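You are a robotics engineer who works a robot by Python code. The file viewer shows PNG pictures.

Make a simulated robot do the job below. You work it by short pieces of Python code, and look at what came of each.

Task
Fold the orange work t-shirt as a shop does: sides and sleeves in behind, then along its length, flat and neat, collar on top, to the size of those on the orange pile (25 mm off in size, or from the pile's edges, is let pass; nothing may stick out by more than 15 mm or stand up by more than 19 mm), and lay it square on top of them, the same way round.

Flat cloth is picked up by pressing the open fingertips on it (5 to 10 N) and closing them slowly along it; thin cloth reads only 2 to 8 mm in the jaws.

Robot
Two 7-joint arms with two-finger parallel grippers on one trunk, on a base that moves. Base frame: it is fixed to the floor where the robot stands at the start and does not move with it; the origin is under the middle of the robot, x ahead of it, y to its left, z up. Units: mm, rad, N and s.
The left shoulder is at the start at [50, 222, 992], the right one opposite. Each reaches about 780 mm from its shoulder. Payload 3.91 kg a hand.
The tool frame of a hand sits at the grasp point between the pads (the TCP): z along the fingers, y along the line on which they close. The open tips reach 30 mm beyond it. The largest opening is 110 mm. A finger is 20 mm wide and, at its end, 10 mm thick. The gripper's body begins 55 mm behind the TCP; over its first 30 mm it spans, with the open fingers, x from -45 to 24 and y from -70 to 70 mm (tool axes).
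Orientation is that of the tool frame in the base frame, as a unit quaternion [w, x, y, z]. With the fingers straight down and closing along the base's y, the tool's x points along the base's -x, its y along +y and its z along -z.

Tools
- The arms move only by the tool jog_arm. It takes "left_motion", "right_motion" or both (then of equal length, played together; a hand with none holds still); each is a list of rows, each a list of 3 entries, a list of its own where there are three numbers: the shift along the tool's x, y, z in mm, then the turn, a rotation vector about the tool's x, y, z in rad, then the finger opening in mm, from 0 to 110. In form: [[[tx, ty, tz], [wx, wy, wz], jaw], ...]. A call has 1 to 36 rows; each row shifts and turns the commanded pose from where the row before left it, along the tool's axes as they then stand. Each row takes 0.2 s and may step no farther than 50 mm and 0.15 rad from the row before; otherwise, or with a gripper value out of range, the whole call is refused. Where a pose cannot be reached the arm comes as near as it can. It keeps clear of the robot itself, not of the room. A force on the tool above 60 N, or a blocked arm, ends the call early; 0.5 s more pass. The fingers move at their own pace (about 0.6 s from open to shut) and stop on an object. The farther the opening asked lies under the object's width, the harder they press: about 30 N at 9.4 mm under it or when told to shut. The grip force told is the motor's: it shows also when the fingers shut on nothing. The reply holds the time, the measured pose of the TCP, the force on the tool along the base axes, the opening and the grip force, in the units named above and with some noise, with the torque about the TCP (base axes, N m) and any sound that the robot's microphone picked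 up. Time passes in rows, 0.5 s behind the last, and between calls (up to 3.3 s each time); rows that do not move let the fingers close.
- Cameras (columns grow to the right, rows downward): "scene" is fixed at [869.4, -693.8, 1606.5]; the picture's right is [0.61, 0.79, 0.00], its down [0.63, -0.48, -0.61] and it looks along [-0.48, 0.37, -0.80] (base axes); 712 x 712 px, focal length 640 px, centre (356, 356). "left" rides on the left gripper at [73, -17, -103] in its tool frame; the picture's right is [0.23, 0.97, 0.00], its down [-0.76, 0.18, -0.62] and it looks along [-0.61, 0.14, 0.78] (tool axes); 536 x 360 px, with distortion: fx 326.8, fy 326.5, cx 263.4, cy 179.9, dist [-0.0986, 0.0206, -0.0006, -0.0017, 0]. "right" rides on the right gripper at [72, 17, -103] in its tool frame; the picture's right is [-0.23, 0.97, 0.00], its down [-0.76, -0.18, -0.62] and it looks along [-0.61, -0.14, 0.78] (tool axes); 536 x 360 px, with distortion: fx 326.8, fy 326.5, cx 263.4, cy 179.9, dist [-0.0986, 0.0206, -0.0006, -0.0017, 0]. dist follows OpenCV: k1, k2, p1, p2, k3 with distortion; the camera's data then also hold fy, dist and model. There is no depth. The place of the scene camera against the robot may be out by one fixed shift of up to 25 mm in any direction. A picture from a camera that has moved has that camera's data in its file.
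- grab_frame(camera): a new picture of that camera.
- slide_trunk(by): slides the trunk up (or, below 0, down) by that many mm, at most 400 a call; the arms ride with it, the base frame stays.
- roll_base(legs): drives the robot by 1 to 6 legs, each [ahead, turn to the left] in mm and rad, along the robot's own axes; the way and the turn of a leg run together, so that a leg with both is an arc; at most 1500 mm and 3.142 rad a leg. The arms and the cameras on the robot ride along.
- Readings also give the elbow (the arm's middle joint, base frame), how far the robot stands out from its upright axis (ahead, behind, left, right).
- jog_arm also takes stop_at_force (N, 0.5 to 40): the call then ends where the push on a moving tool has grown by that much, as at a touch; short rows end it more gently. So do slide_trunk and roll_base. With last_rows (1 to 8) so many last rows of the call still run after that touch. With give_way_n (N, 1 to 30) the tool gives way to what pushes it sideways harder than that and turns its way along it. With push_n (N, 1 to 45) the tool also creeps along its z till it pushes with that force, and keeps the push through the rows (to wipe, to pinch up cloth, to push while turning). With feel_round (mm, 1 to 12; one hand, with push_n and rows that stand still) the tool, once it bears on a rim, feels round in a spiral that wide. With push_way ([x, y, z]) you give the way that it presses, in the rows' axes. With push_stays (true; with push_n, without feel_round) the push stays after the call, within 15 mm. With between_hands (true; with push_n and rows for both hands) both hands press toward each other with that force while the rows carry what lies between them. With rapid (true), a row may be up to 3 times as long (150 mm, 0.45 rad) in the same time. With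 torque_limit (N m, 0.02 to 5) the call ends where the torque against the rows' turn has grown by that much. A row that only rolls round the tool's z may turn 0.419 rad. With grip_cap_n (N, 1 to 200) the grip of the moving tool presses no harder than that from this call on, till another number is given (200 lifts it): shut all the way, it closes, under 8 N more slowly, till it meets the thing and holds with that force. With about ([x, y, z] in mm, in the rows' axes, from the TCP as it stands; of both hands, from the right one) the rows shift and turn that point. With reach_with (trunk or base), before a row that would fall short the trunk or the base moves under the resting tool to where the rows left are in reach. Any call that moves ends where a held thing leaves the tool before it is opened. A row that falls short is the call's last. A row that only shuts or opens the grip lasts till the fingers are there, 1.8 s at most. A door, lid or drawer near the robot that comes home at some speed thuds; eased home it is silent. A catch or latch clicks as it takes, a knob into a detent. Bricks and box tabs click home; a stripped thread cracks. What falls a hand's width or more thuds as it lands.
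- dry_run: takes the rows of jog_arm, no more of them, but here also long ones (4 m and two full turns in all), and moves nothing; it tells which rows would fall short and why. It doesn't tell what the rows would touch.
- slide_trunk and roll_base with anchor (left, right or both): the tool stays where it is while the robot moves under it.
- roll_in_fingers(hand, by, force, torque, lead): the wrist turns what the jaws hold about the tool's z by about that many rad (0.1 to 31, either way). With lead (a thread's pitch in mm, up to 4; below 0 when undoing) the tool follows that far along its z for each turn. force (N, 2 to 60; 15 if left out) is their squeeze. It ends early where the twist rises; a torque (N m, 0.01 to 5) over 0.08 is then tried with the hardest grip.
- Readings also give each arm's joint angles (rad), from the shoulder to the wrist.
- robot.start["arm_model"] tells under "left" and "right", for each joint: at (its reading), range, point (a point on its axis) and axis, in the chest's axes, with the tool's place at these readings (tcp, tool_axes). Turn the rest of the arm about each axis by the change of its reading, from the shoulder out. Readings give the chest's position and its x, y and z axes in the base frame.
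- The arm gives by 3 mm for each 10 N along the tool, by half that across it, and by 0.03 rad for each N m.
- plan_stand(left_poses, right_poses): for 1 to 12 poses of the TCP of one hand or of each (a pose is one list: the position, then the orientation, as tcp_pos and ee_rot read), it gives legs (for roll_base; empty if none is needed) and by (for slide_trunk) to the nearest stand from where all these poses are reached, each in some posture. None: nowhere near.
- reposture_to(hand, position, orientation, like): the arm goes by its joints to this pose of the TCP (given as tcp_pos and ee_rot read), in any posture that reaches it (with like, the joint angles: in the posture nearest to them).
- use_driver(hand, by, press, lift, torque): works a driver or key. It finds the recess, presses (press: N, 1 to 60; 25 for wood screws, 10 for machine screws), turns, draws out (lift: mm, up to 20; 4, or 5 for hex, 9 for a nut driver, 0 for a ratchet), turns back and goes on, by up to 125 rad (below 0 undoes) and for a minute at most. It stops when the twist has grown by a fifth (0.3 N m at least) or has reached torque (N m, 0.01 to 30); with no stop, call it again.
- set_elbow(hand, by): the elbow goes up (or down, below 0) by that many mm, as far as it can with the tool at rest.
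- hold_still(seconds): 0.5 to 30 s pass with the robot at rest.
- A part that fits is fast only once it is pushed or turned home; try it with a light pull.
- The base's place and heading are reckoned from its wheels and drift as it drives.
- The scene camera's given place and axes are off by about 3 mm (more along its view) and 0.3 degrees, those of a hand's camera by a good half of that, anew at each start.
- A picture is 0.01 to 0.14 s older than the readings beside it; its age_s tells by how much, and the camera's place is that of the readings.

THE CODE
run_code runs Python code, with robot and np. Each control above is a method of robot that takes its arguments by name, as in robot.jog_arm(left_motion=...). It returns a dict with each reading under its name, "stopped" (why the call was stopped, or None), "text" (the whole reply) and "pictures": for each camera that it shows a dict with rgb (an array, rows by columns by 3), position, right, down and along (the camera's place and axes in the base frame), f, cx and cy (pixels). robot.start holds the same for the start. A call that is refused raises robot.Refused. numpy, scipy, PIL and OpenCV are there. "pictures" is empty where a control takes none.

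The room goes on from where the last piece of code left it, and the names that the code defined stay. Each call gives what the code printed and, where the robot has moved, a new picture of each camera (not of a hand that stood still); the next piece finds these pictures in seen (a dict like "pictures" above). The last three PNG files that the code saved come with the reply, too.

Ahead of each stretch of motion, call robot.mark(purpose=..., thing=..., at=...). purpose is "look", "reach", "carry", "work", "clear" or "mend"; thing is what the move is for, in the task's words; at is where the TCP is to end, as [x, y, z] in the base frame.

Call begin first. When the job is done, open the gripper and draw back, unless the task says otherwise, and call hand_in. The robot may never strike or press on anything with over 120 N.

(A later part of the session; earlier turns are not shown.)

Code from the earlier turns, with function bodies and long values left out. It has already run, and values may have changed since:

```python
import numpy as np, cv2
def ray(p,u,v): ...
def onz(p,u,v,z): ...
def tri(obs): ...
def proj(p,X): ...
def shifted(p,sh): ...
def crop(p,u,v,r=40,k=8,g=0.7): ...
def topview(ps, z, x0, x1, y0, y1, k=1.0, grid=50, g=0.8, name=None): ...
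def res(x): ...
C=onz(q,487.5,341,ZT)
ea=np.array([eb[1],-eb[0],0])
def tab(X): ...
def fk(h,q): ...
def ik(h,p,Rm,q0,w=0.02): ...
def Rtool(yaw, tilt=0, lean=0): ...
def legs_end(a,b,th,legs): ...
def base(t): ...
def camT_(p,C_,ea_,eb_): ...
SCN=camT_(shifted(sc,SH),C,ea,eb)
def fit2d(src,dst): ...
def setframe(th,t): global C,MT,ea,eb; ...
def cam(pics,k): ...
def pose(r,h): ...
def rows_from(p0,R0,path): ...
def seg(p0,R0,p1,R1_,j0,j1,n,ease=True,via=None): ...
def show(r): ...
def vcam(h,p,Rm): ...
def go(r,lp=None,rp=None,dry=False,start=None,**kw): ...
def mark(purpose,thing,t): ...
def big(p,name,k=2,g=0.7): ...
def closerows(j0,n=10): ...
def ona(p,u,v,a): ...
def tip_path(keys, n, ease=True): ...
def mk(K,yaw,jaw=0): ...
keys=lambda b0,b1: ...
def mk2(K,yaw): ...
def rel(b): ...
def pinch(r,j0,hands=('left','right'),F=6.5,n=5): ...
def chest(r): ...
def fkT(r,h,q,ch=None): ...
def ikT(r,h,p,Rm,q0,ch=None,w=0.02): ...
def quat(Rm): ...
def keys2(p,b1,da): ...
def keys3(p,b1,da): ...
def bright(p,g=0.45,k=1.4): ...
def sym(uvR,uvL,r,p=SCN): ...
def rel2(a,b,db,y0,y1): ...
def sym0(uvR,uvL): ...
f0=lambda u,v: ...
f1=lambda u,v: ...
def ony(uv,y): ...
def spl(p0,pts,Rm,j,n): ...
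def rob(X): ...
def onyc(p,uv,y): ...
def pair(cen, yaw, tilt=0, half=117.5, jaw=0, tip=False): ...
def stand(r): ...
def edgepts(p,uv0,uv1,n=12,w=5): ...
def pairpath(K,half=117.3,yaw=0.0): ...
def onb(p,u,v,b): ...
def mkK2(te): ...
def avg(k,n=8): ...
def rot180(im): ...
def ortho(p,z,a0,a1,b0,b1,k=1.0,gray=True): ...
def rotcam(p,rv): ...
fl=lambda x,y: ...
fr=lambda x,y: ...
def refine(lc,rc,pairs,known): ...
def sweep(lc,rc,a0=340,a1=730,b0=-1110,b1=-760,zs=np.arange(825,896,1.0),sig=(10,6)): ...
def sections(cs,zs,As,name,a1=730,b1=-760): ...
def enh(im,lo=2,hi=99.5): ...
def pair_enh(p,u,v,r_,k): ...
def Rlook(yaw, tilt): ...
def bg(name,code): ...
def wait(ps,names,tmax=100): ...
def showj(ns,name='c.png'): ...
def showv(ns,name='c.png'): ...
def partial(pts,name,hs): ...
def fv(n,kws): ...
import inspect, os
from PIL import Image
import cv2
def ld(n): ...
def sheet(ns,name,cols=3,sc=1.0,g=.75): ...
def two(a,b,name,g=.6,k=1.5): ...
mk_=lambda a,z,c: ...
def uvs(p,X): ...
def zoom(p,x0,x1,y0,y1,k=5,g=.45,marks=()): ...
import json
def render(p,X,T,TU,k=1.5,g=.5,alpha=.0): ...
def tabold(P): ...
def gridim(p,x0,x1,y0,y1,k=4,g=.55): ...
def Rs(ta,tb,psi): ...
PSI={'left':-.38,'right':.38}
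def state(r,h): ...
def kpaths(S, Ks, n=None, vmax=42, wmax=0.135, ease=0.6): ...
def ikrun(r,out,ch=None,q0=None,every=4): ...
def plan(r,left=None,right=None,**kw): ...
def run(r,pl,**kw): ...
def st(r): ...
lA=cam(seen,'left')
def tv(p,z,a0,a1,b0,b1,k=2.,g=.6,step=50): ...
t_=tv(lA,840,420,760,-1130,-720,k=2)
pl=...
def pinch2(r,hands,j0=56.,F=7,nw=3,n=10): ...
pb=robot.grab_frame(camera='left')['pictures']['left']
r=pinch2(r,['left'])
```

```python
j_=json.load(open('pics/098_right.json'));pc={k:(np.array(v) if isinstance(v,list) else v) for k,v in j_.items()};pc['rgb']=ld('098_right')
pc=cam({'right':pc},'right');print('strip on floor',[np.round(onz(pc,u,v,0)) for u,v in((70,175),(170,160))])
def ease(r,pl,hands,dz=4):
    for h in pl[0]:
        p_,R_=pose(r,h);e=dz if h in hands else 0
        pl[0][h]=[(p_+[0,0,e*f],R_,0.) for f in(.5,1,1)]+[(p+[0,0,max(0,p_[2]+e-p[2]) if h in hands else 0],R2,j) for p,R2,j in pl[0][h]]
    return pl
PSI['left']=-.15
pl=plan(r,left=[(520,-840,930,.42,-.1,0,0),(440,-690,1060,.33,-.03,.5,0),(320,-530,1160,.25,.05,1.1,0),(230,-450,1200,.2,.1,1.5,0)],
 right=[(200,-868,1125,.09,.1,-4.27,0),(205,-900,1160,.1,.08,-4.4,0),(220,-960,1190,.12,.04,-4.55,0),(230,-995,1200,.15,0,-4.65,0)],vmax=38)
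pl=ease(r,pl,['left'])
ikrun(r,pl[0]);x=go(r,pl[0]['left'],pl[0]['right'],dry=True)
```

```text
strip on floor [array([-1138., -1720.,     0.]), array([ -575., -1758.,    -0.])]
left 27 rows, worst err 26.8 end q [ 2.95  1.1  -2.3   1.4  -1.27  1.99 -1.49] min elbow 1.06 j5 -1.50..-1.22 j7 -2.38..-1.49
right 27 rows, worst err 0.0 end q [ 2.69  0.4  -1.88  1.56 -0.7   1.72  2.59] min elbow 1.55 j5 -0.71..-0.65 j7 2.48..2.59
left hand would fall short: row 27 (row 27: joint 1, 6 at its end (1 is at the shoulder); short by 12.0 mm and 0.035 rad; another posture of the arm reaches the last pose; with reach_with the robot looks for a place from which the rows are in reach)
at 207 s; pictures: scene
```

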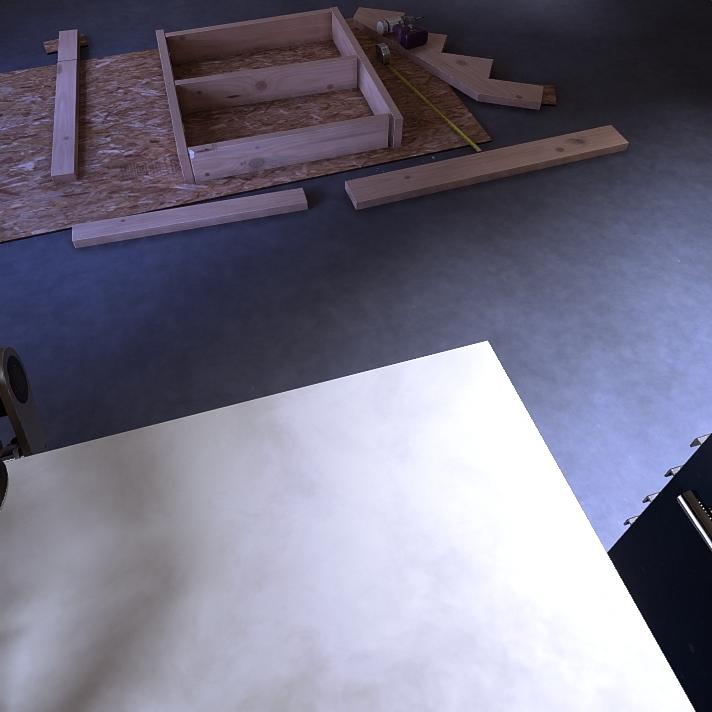

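```python
pl=plan(r,left=[(520,-840,930,.42,-.1,0,0),(440,-690,1060,.4,0,.5,0),(325,-535,1150,.4,.18,1.1,0),(240,-450,1185,.4,.32,1.45,0)],
 right=[(200,-868,1125,.09,.1,-4.27,0),(210,-900,1155,.12,.08,-4.4,0),(228,-960,1178,.2,.04,-4.55,0),(240,-995,1185,.3,0,-4.62,0)],vmax=38)
pl=ease(r,pl,['left'])
ikrun(r,pl[0]);x=go(r,pl[0]['left'],pl[0]['right'],dry=True)
if 'every row' in str(x if isinstance(x,str) else (x or {}).get('text','every row')):
    mark('mend','orange work t-shirt',[230,-460,1360])
    r=run(r,pl);r=robot.slide_trunk(by=145);st(r)
```

```text
left 26 rows, worst err 8.1 end q [ 2.95  1.28 -2.14  1.75 -1.56  1.99 -1.42] min elbow 1.06 j5 -1.56..-1.33 j7 -2.38..-1.42
right 26 rows, worst err 0.0 end q [ 2.73  0.44 -1.89  1.7  -0.81  1.58  2.61] min elbow 1.59 j5 -0.81..-0.67 j7 2.48..2.61
every row is in reach
left [ 244.97 -449.01 1328.3     0.39    0.32    1.45    2.6 ] F [-0.5, -0.6, 0.7] grip 24.1 q [ 2.93  1.27 -2.12  1.74 -1.56  2.01 -1.43]
right [ 240.42 -994.92 1328.58    0.3     0.     -4.62    3.5 ] F [1.2, 1.9, -1.2] grip 28.7 q [ 2.74  0.44 -1.91  1.72 -0.8   1.56  2.61]
stand [-112.337 -919.211   -0.001] chest z 1234.3 t 215.3 None
at 215 s; pictures: scene, right, left
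```

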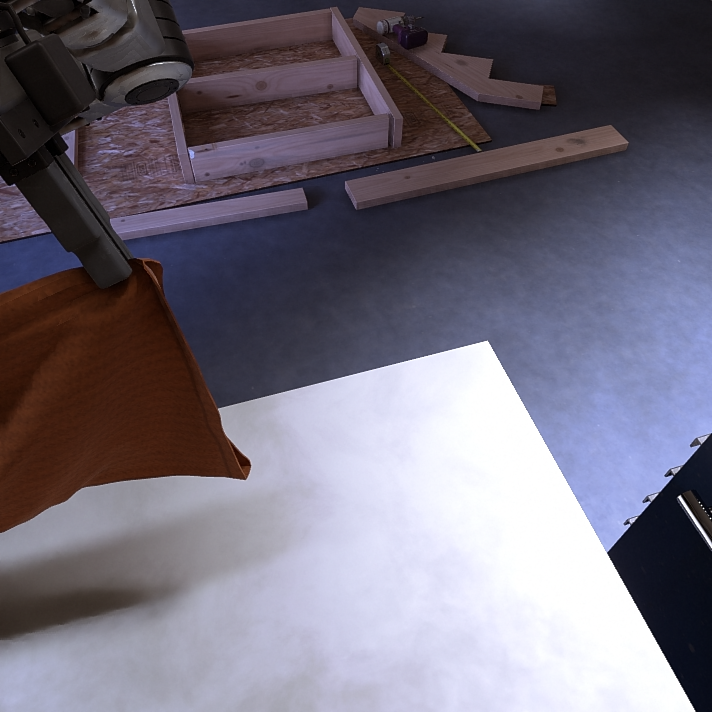

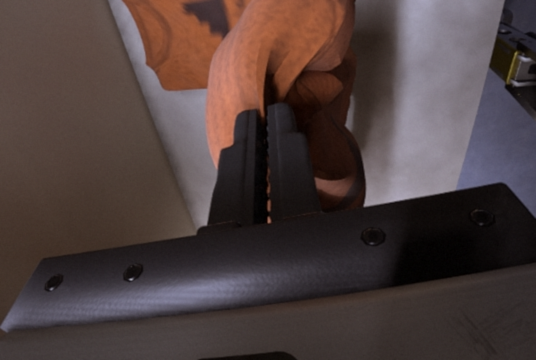

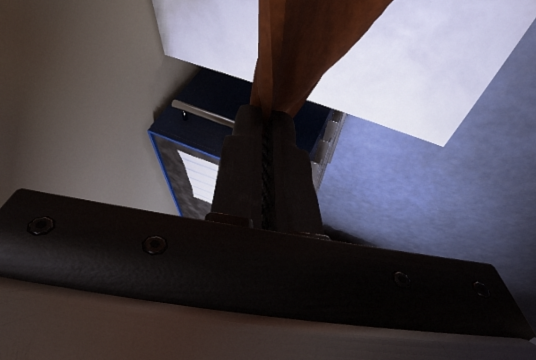

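```python
s0_=stand(r);legs=[[-125,0],[-90,1.53],[534,0],[85,-1.529]]
print(legs_end(*s0_,legs))
mark('mend','orange work t-shirt',[130,-190,1355])
r=robot.roll_base(legs=legs);st(r);print(r['text'][-300:])
```

```text
[-218.17599926 -388.62163371   -0.00025671]
left [ 119.73   89.76 1329.31    0.39    0.31    1.44    2.6 ] F [-1.0, -0.6, -0.9] grip 23.7 q [ 2.92  1.28 -2.11  1.74 -1.56  2.01 -1.44]
right [ 115.44 -456.86 1329.39    0.31   -0.     -4.63    3.2 ] F [-0.3, 0.8, -1.4] grip 27.9 q [ 2.75  0.44 -1.91  1.71 -0.8   1.56  2.62]
stand [-239.821 -379.054    0.001] chest z 1234.2 t 227.1 None
2.616]
right_elbow: [155.0, -763.0, 1488.0]
trunk travel left (down, up): [-476.0, 6.0]
robot x, y, heading: [110.4, -395.8, -0.335]
stands out: [380.0, 290.0, 570.0, 400.0]
chest position: [110.6, -396.2, 1234.2]
chest axes: [[0.9439, -0.3301, 0.0001], [0.3301, 0.9439, -0.0001], [0.0, 0.0001, 1.0]]
at 227 s; pictures: scene, right, left
```

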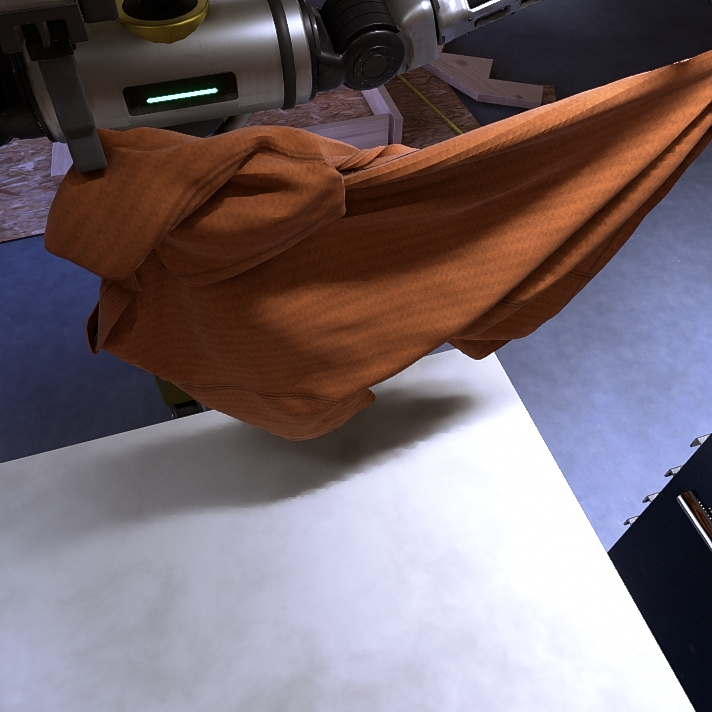

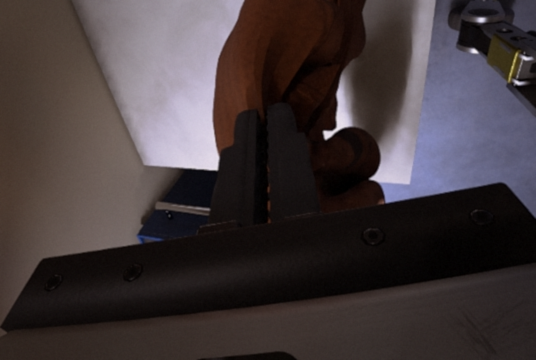

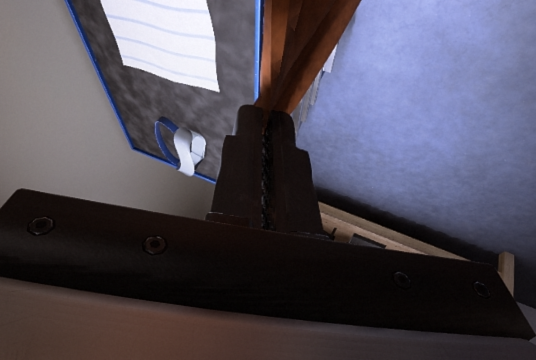

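```python
sc_=dict(SCN,rgb=seen['scene']['rgb']);rB=cam(seen,'right');lB=cam(seen,'left')
print('tip px',uvs(sc_,[state(r,'right')[:3]]),'on z',np.round(onz(sc_,92,171,1329)))
for uv in((482,358),(295,440),(375,397),(93,352),(345,185),(130,277),(45,245)): print(uv,np.round(ona(sc_,*uv,120)),np.round(ona(sc_,*uv,80)))
print('corner by right cam',np.round(onz(rB,411,183.5,802),1),'edge',np.round(onz(rB,433,2,802),1),'left edge',np.round(onz(rB,300,176,802),1),np.round(onz(rB,144,164.5,802),1))
Image.fromarray(np.hstack([zoom(sc_,20,420,100,460,k=2,g=.6),gridim(rB,300,480,100,280,4)])).save('t1.png')
```

```text
tip px [[ 89.91661078 149.65551744]] on z [ 141. -457. 1329.]
(482, 358) [120. -87. 942.] [ 80. -58. 881.]
(295, 440) [ 120. -343.  861.] [  80. -338.  792.]
(375, 397) [ 120. -232.  915.] [  80. -218.  851.]
(93, 352) [ 120. -521. 1121.] [  80. -533. 1076.]
(345, 185) [ 120. -268. 1259.] [  80. -256. 1226.]
(130, 277) [ 120. -463. 1206.] [  80. -470. 1168.]
(45, 245) [ 120. -515. 1257.] [  80. -526. 1225.]
corner by right cam [-22.6  -0.3 802. ] edge [ -13.8 -400.4  802. ] left edge [251.6   3.2 802. ] [753.    4.9 802. ]
at 227 s; pictures: t1.png
```

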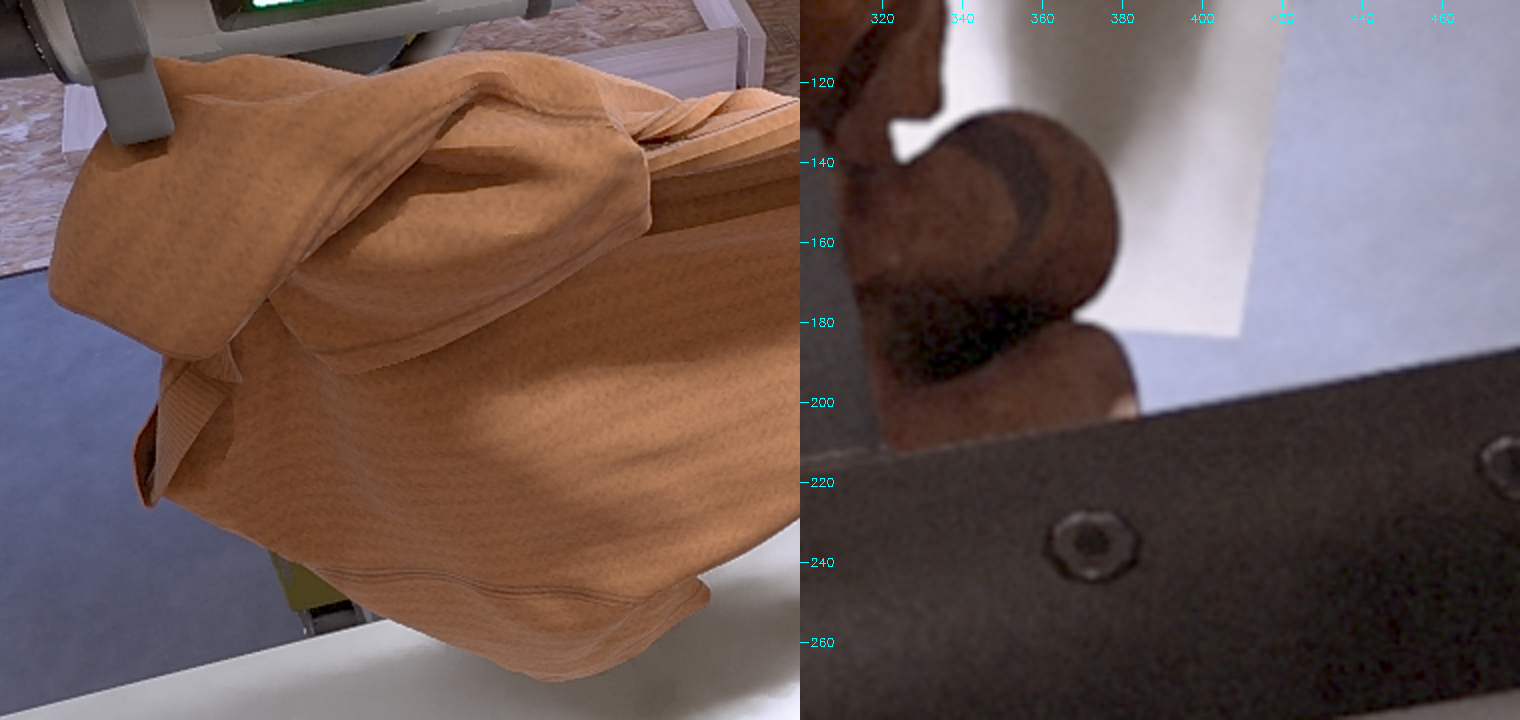

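```python
th_=np.arctan2(ea[1],ea[0]);Cn=base([-22,-1,802]);print(C,th_)
import dis;print([i.argval for i in dis.get_instructions(setframe) if i.opname.startswith(('LOAD','STORE'))])
```

```text
[ 461.71845951 -116.92454786  802.        ] -0.3357432927667416
['np', 'array', 't', 0, 't', 1, 802.0, 'C', 'np', 'array', 'np', 'cos', 'th', 'np', 'sin', 'th', 0, 'ea', 'np', 'array', 'np', 'sin', 'th', 'np', 'cos', 'th', 0, 'eb', 'np', 'array', 'ea', 'eb', (0, 0, 1), 'MT']
at 227 s; pictures: none, as the robot has not moved
```

```python
setframe(th_+.008,Cn[:2]);st(r)
KT=[(80,-60,1315,.45),(5,-130,1290,.55),(-12,-135,1225,.45),(60,-120,1160,.35),(200,-100,1035,.35),(340,-78,905,.45),(430,-62,826,.55)]
Lk=[(a,b,z,t,.25 if i==0 else .1,1.5,0) for i,(a,b,z,t) in enumerate(KT)];Rk=[(a,b-(555 if i==0 else 564),z,t,0,-4.65,0) for i,(a,b,z,t) in enumerate(KT)]
plA=plan(r,left=Lk[:2],right=Rk[:2],vmax=32);q_=ikrun(r,plA[0]);x=go(r,plA[0]['left'],plA[0]['right'],dry=True)
plF=plan(r,left=Lk,right=Rk,vmax=38);q_=ikrun(r,plF[0]);x=go(r,plF[0]['left'][:36],plF[0]['right'][:36],dry=True)
```

```text
left [ 142.45   89.63 1329.31    0.4     0.31    1.43    2.6 ] F [-1.0, -0.6, -0.9] grip 23.7 q [ 2.92  1.28 -2.11  1.74 -1.56  2.01 -1.44]
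right [ 133.79 -456.95 1329.39    0.31   -0.     -4.64    3.2 ] F [-0.3, 0.8, -1.4] grip 27.9 q [ 2.75  0.44 -1.91  1.71 -0.8   1.56  2.62]
stand [-220.839 -376.299   -0.007] chest z 1234.2 t 227.1 None
left 12 rows, worst err 7.7 end q [ 2.95  1.18 -1.62  2.4  -0.85  1.9  -0.37] min elbow 1.77 j5 -1.53..-0.85 j7 -1.38..-0.37
right 12 rows, worst err 15.4 end q [ 2.95  1.49 -1.66  2.35 -0.96  1.99  2.5 ] min elbow 1.75 j5 -0.99..-0.81 j7 2.50..2.61
right hand would fall short: row 12 (row 12: joint 1, 6 at its end (1 is at the shoulder); short by 11.0 mm and 0.0 rad; another posture of the arm reaches the last pose; with reach_with the robot looks for a place from which the rows are in reach)
left 38 rows, worst err 33.0 end q [ 1.    0.6  -1.26  0.97 -2.32  0.83 -1.09] min elbow 0.97 j5 -2.33..-0.79 j7 -1.39..-0.19
right 38 rows, worst err 21.7 end q [ 1.15  0.52 -1.59  0.98 -2.13  0.72  2.22] min elbow 0.98 j5 -2.15..-0.81 j7 2.22..2.61
left hand would fall short: row 15, 16 (row 15: joint 4 at its end (1 is at the shoulder); short by 27.0 mm and 0.035 rad; another posture of the arm reaches the last pose; with reach_with the robot looks for a place from which the rows are in reach)
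right hand would fall short: row 13, 14 (row 13: joint 1, 6 at its end (1 is at the shoulder); short by 15.0 mm and 0.0 rad; another posture of the arm reaches the last pose; with reach_with the robot looks for a place from which the rows are in reach)
at 229 s; pictures: scene
```

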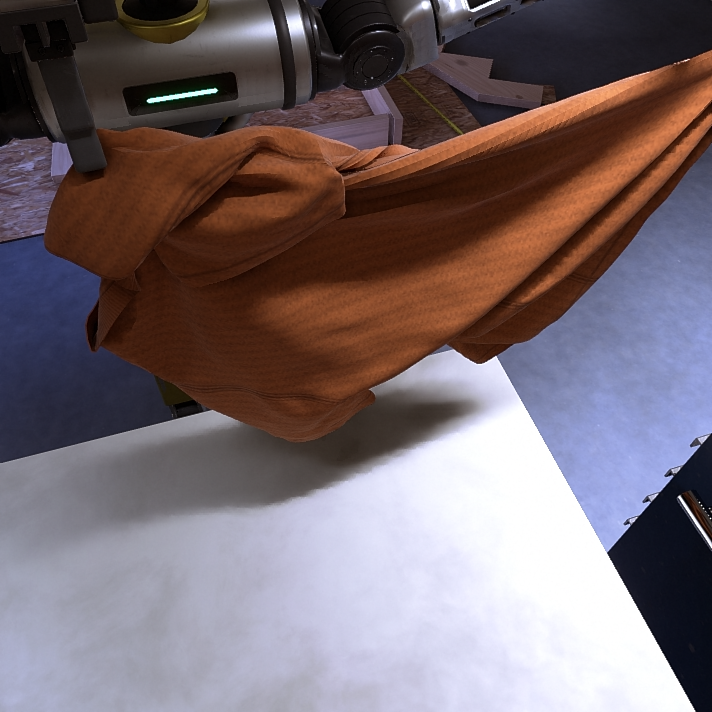

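```python
plA=plan(r,left=[(100,-20,1322,.42,.25,1.47,0),(50,-125,1300,.42,.15,1.52,0)],right=[(96,-575,1322,.36,-.05,-4.65,0),(50,-689,1300,.42,-.12,-4.68,0)],vmax=30)
q_=ikrun(r,plA[0]);x=go(r,plA[0]['left'],plA[0]['right'],dry=True)
mark('mend','orange work t-shirt',[40,-130,1328])
r=run(r,plA);st(r)
```

```text
left 11 rows, worst err 11.7 end q [ 2.95  1.06 -1.87  2.23 -0.94  1.87 -0.51] min elbow 1.77 j5 -1.53..-0.94 j7 -1.39..-0.51
right 11 rows, worst err 0.4 end q [ 2.95  1.26 -1.88  2.19 -1.05  1.99  2.46] min elbow 1.75 j5 -1.05..-0.81 j7 2.46..2.61
left hand would fall short: row 3, 5 (row 3: joint 1, 6 at its end (1 is at the shoulder); short by 22.0 mm and 0.017 rad; another posture of the arm reaches the last pose; with reach_with the robot looks for a place from which the rows are in reach)
left [ 134.53   60.31 1328.37    0.4     0.3     1.44    2.6 ] F [-2.4, -0.3, 0.1] grip 23.8 q [ 2.92  1.26 -2.08  1.82 -1.5   2.02 -1.32]
right [ 118.   -509.03 1327.42    0.33   -0.02   -4.63    3.2 ] F [0.9, 1.8, -0.7] grip 27.6 q [ 2.75  0.62 -1.87  1.85 -0.87  1.64  2.62]
stand [-220.839 -376.299   -0.007] chest z 1234.3 t 229.9 None
at 230 s; pictures: scene, right, left
```

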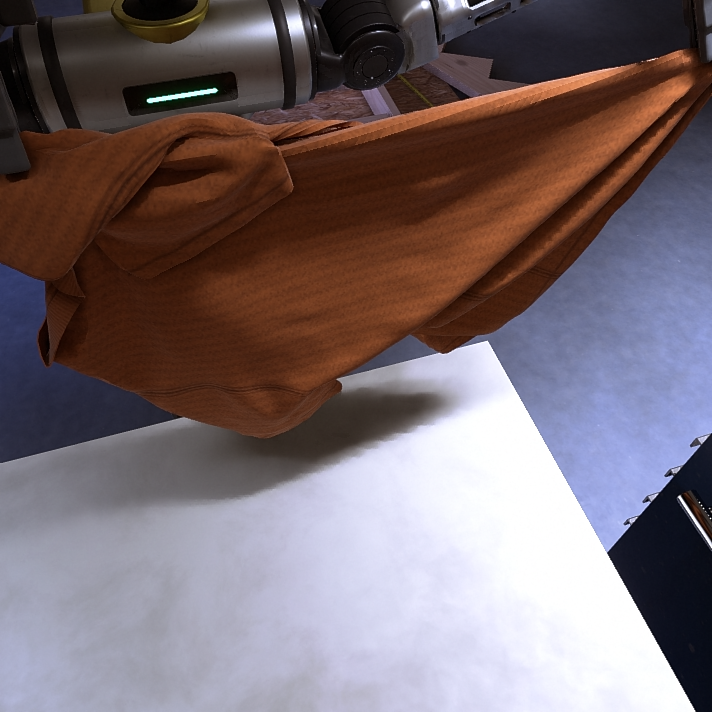

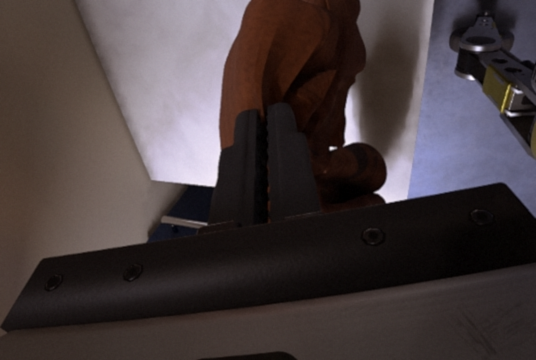

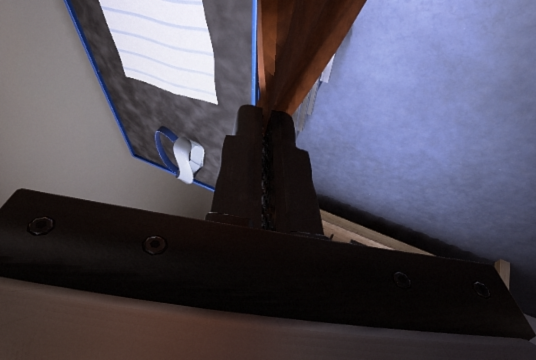

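```python
sc_=dict(SCN,rgb=seen['scene']['rgb']);rB=cam(seen,'right');lB=cam(seen,'left');Hh=state(r,'left')[:3]
for uv in((445,352),(495,333),(545,290),(415,335),(340,385),(265,437),(48,365)):
    Ps=np.array([ona(sc_,*uv,a) for a in range(40,260,5)]);d=np.linalg.norm(Ps-Hh,axis=1);print(uv,np.round(Ps[d.argmin()]),round(d.min()),np.round(ona(sc_,*uv,135)))
Image.fromarray(np.hstack([zoom(sc_,380,712,30,380,k=2,g=.45),np.pad(zoom(lB,200,420,0,175,k=4,g=.35),((0,0),(0,0),(0,0)))])).save('t1.png')
```

```text
(445, 352) [ 240. -212. 1152.] 341 [ 135. -151.  998.]
(495, 333) [ 230. -157. 1147.] 299 [ 135.  -88. 1012.]
(545, 290) [ 210. -101. 1167.] 240 [ 135.  -37. 1071.]
(415, 335) [ 220. -233. 1160.] 349 [ 135. -193. 1046.]
(340, 385) [ 255. -314. 1164.] 426 [ 135. -282.  985.]
(265, 437) [ 255. -384. 1113.] 508 [ 135. -381.  913.]
(48, 365) [ 255. -510. 1270.] 585 [ 135. -558. 1134.]
at 230 s; pictures: t1.png
```

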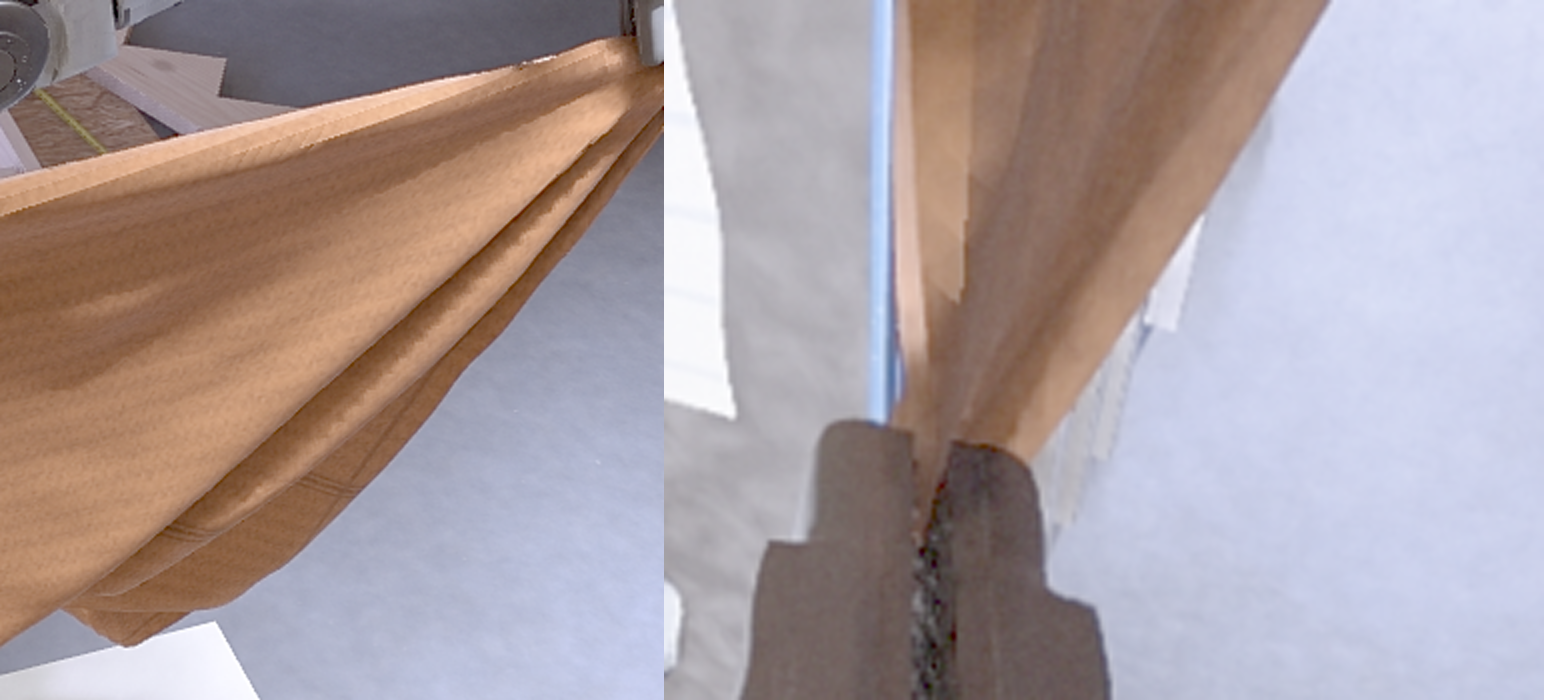

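```python
ns=[n[:-4] for n in sorted(os.listdir('pics')) if n.endswith('scene.png')][-8:];print(ns)
for uv in((250,478),(160,263),(80,488),(0,530)): print(uv,[np.round(ona(SCN,*uv,a)).tolist() for a in(225,245,275)])
print(np.round(uvs(SCN,[[134,60,1328],[134,60,1000],[134,-100,1000],[134,-350,1000]])))
from scipy.ndimage import gaussian_filter
fr=np.mean([robot.grab_frame(camera='scene')['pictures']['scene']['rgb'].astype(float) for i in range(4)],0)
g_=fr[100:450,300:712].mean(2);hp=np.clip(128+14*(g_-gaussian_filter(g_,2.5))/(gaussian_filter(g_,4)+8)*50,0,255).astype(np.uint8)
Image.fromarray(cv2.resize(hp,None,fx=3,fy=3,interpolation=cv2.INTER_CUBIC)).save('t1.png')
```

```text
['230_scene', '233_scene', '238_scene', '240_scene', '244_scene', '246_scene', '249_scene', '252_scene']
(250, 478) [[225.0, -408.0, 990.0], [245.0, -407.0, 1028.0], [275.0, -405.0, 1084.0]]
(160, 263) [[225.0, -424.0, 1310.0], [245.0, -422.0, 1328.0], [275.0, -419.0, 1355.0]]
(80, 488) [[225.0, -559.0, 1059.0], [245.0, -548.0, 1092.0], [275.0, -533.0, 1143.0]]
(0, 530) [[225.0, -645.0, 1021.0], [245.0, -629.0, 1057.0], [275.0, -606.0, 1111.0]]
[[719.  56.]
 [601. 311.]
 [484. 341.]
 [283. 391.]]
at 232 s; pictures: t1.png
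```

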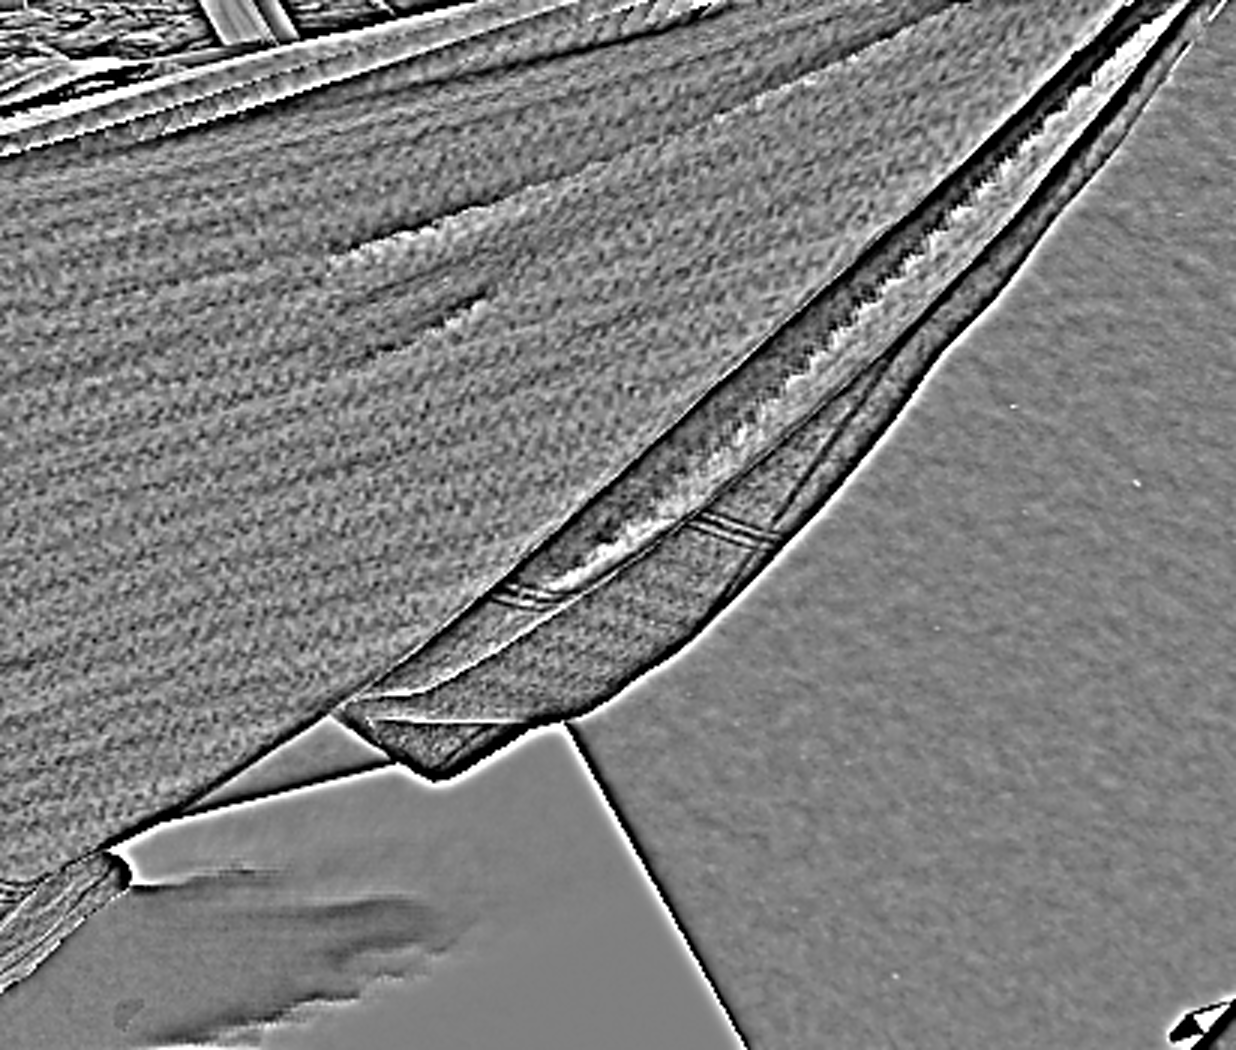

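```python
def zz(n,x0,x1,y0,y1,k,g=.55): return zoom({'rgb':ld(n)},x0,x1,y0,y1,k,g)
A_=np.hstack([zz('060_scene',0,250,330,580,2),zz('060_scene',320,570,300,550,2),zz('071_scene',0,250,462,712,2)])
B_=np.hstack([zz(n,143,393,0,200,2,.45) for n in('030_right','060_right','064_right')])
Image.fromarray(np.vstack([A_,B_])).save('t1.png')
Image.fromarray(np.hstack([zz('000_scene',440,680,470,700,3,.8),zz('008_scene',0,240,480,710,3,.8)])).save('t2.png')
```

```text
at 232 s; pictures: t1.png, t2.png
```

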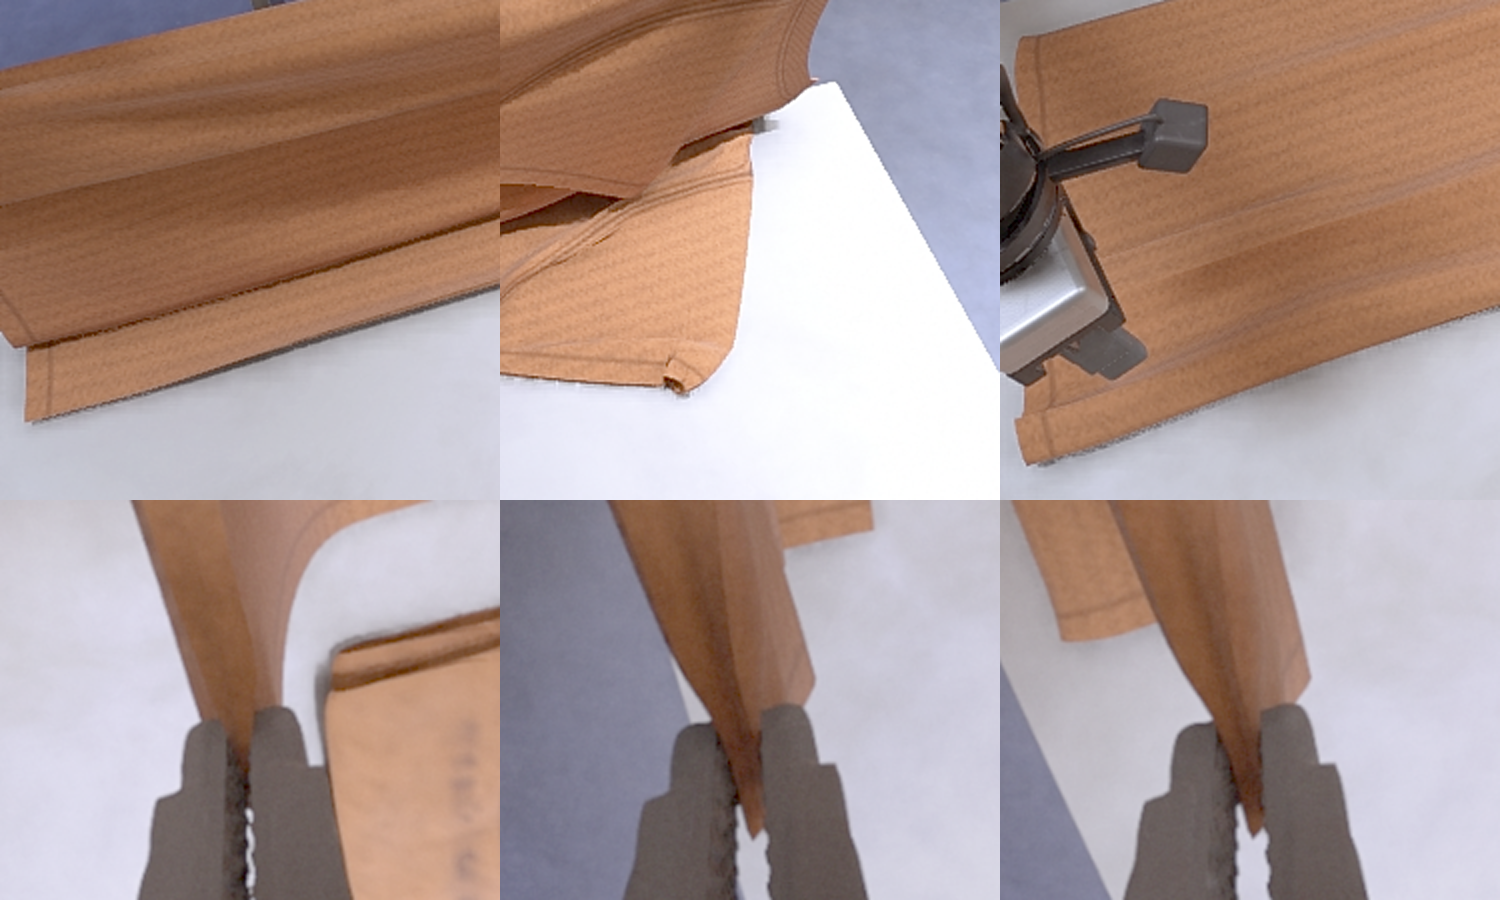

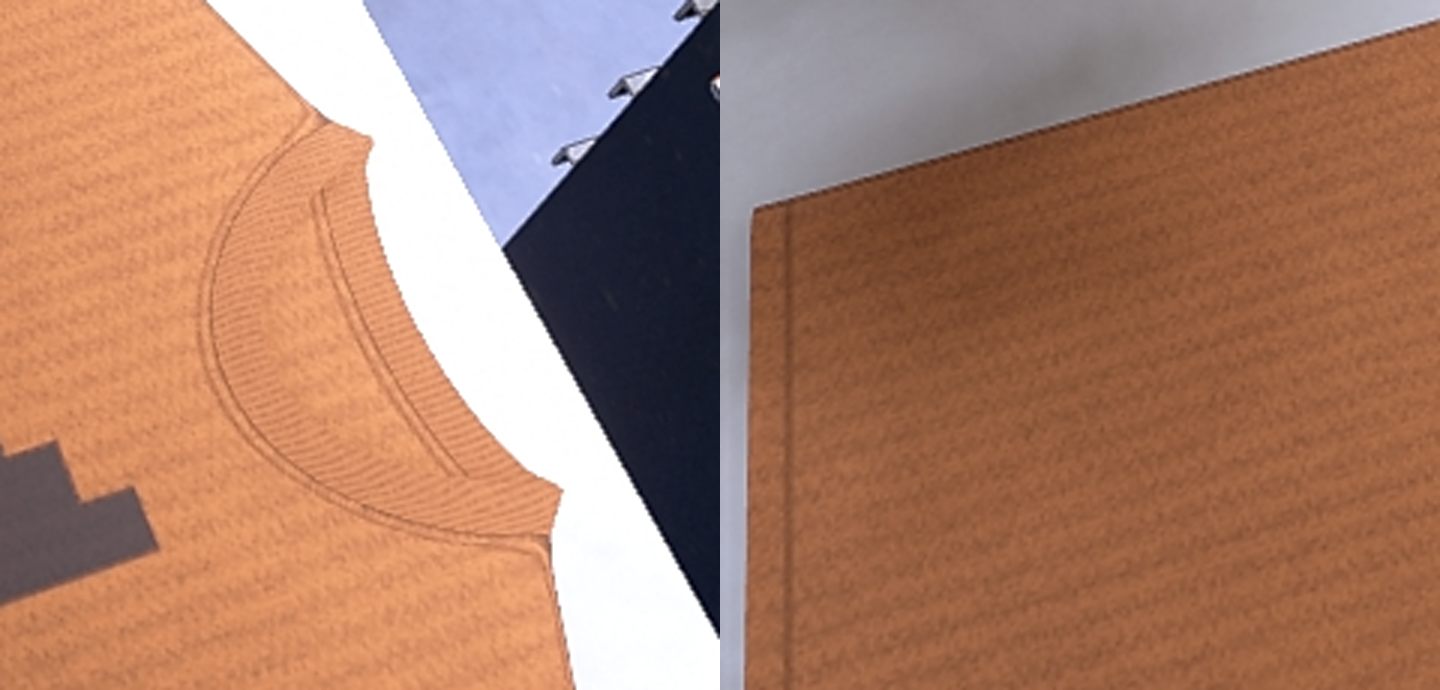

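```python
def dry(r,pl):
    out=pl[0];n=len(next(iter(out.values())));step=max(1,int(np.ceil(n/36)))
    sub={h:(v[step-1::step]+([v[-1]] if n%step else []))[-36:] for h,v in out.items()}
    go(r,sub.get('left'),sub.get('right'),dry=True)
KT=[(125,-10,1318,.55),(85,-112,1292,.6),(82,-122,1225,.5),(170,-108,1105,.42),(300,-88,970,.45),(410,-68,862,.55),(450,-62,826,.6)]
Lk=[(a,b,z,t,.3 if i==0 else .15,1.5,0) for i,(a,b,z,t) in enumerate(KT)];Rk=[(a-10*(i==0),b-566,z,t,-.08,-4.65,0) for i,(a,b,z,t) in enumerate(KT)]
plF=plan(r,left=Lk,right=Rk,vmax=38);q_=ikrun(r,plF[0]);dry(r,plF)
```

```text
left 31 rows, worst err 3.5 end q [ 1.4   0.46 -2.25  0.86 -1.88  0.48 -0.74] min elbow 0.86 j5 -2.03..-1.16 j7 -1.26..-0.43
right 31 rows, worst err 0.0 end q [ 1.4   0.36 -2.22  0.87 -1.88  0.5   2.48] min elbow 0.87 j5 -2.00..-0.91 j7 2.44..2.66
every row is in reach
at 232 s; pictures: scene
```

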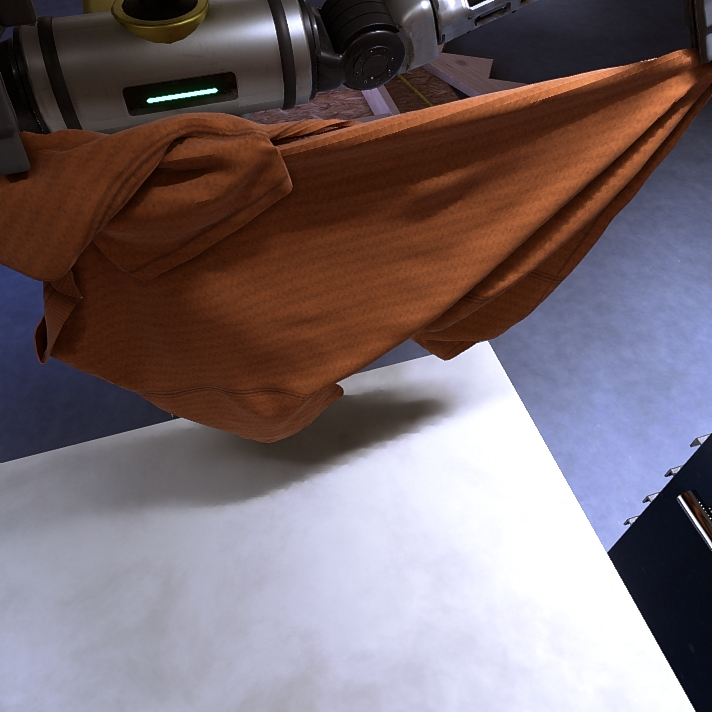

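```python
KT=[(125,-10,-576,1318,.55),(85,-100,-666,1292,.6),(82,-108,-674,1225,.5),(170,-95,-655,1105,.42),(300,-78,-622,970,.45),(410,-62,-585,862,.55),(450,-58,-570,826,.6)]
Lk=[(a,bl,z,t,.3 if i==0 else .15,1.5,0) for i,(a,bl,br,z,t) in enumerate(KT)];Rk=[(a-10*(i==0),br,z,t,-.08,-4.65,0) for i,(a,bl,br,z,t) in enumerate(KT)]
plF=plan(r,left=Lk,right=Rk,vmax=36);q_=ikrun(r,plF[0]);dry(r,plF)
mark('mend','orange work t-shirt',[433,-568,851])
r=run(r,plF);st(r)
```

```text
left 32 rows, worst err 3.5 end q [ 1.4   0.47 -2.24  0.86 -1.87  0.48 -0.76] min elbow 0.86 j5 -2.03..-1.18 j7 -1.26..-0.49
right 32 rows, worst err 0.0 end q [ 1.39  0.25 -2.21  0.85 -1.94  0.57  2.59] min elbow 0.85 j5 -2.02..-0.91 j7 2.48..2.75
every row is in reach
left [452.42 -56.72 828.18   0.61   0.15   1.5    2.6 ] F [-2.4, 0.3, -0.2] grip 23.0 q [ 1.35  0.5  -2.09  0.85 -1.96  0.52 -0.8 ]
right [ 449.82 -570.18  826.16    0.6    -0.08   -4.66    3.2 ] F [-1.0, 1.5, 1.0] grip 28.0 q [ 1.31  0.29 -1.98  0.85 -2.08  0.66  2.52]
stand [-220.839 -376.299   -0.007] chest z 1234.2 t 238.7 None
at 239 s; pictures: scene, right, left
```

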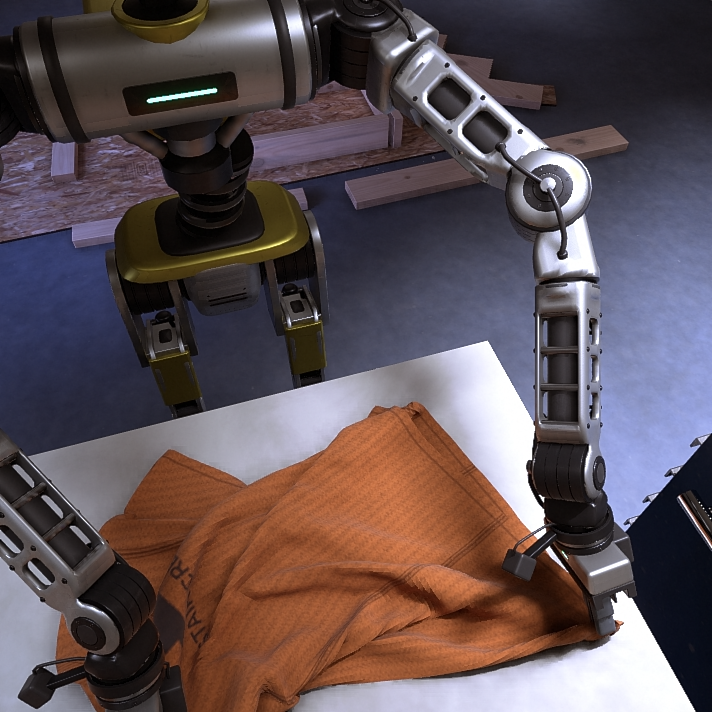

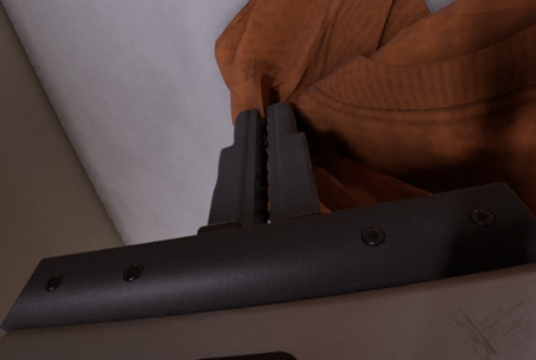

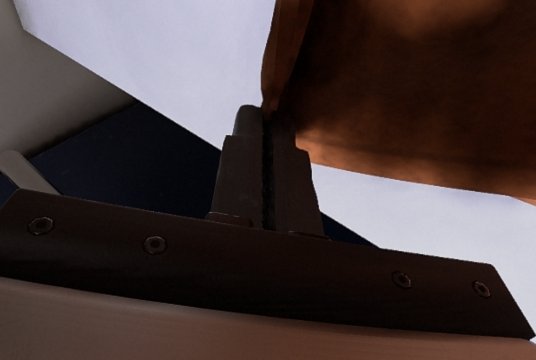

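```python
mark('clear','orange work t-shirt',[330,-200,1030])
sl,sr=state(r,'left'),state(r,'right')
pl=plan(r,left=[(*sl[:6],35),(440,-60,860,.58,.14,1.5,50),(400,-110,950,.5,.08,1.3,56),(370,-170,1010,.42,0,1.0,56)],
        right=[(*sr[:6],35),(438,-569,858,.57,-.08,-4.65,50),(340,-620,960,.35,-.05,-4.5,56),(230,-690,1030,.12,0,-4.3,56)],vmax=36)
ikrun(r,pl[0]);dry(r,pl);r=run(r,pl);st(r)
sc_=dict(SCN,rgb=robot.grab_frame(camera='scene')['pictures']['scene']['rgb'])
Image.fromarray(tv(sc_,808,0,600,-800,0,k=1.8,g=.7)).save('t1.png')
```

```text
left 14 rows, worst err 0.0 end q [ 1.83  0.67 -2.04  1.53 -1.7   1.01 -1.2 ] min elbow 0.85 j5 -1.97..-1.70 j7 -1.20..-0.77
right 14 rows, worst err 0.0 end q [ 1.89  1.1  -1.92  1.84 -1.53  1.38  1.86] min elbow 0.85 j5 -2.08..-1.53 j7 1.86..2.54
every row is in reach
left [ 370.5  -170.12 1010.61    0.42   -0.      1.     54.2 ] F [-0.4, 1.4, 0.6] grip 0.1 q [ 1.84  0.67 -2.05  1.53 -1.69  1.   -1.21]
right [ 229.03 -691.51 1028.95    0.13    0.     -4.3    56.5 ] F [-0.3, 0.6, -0.5] grip 0.0 q [ 1.92  1.11 -1.97  1.85 -1.52  1.35  1.86]
stand [-220.839 -376.299   -0.007] chest z 1233.8 t 247.1 None
at 247 s; pictures: scene, right, left, t1.png
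```

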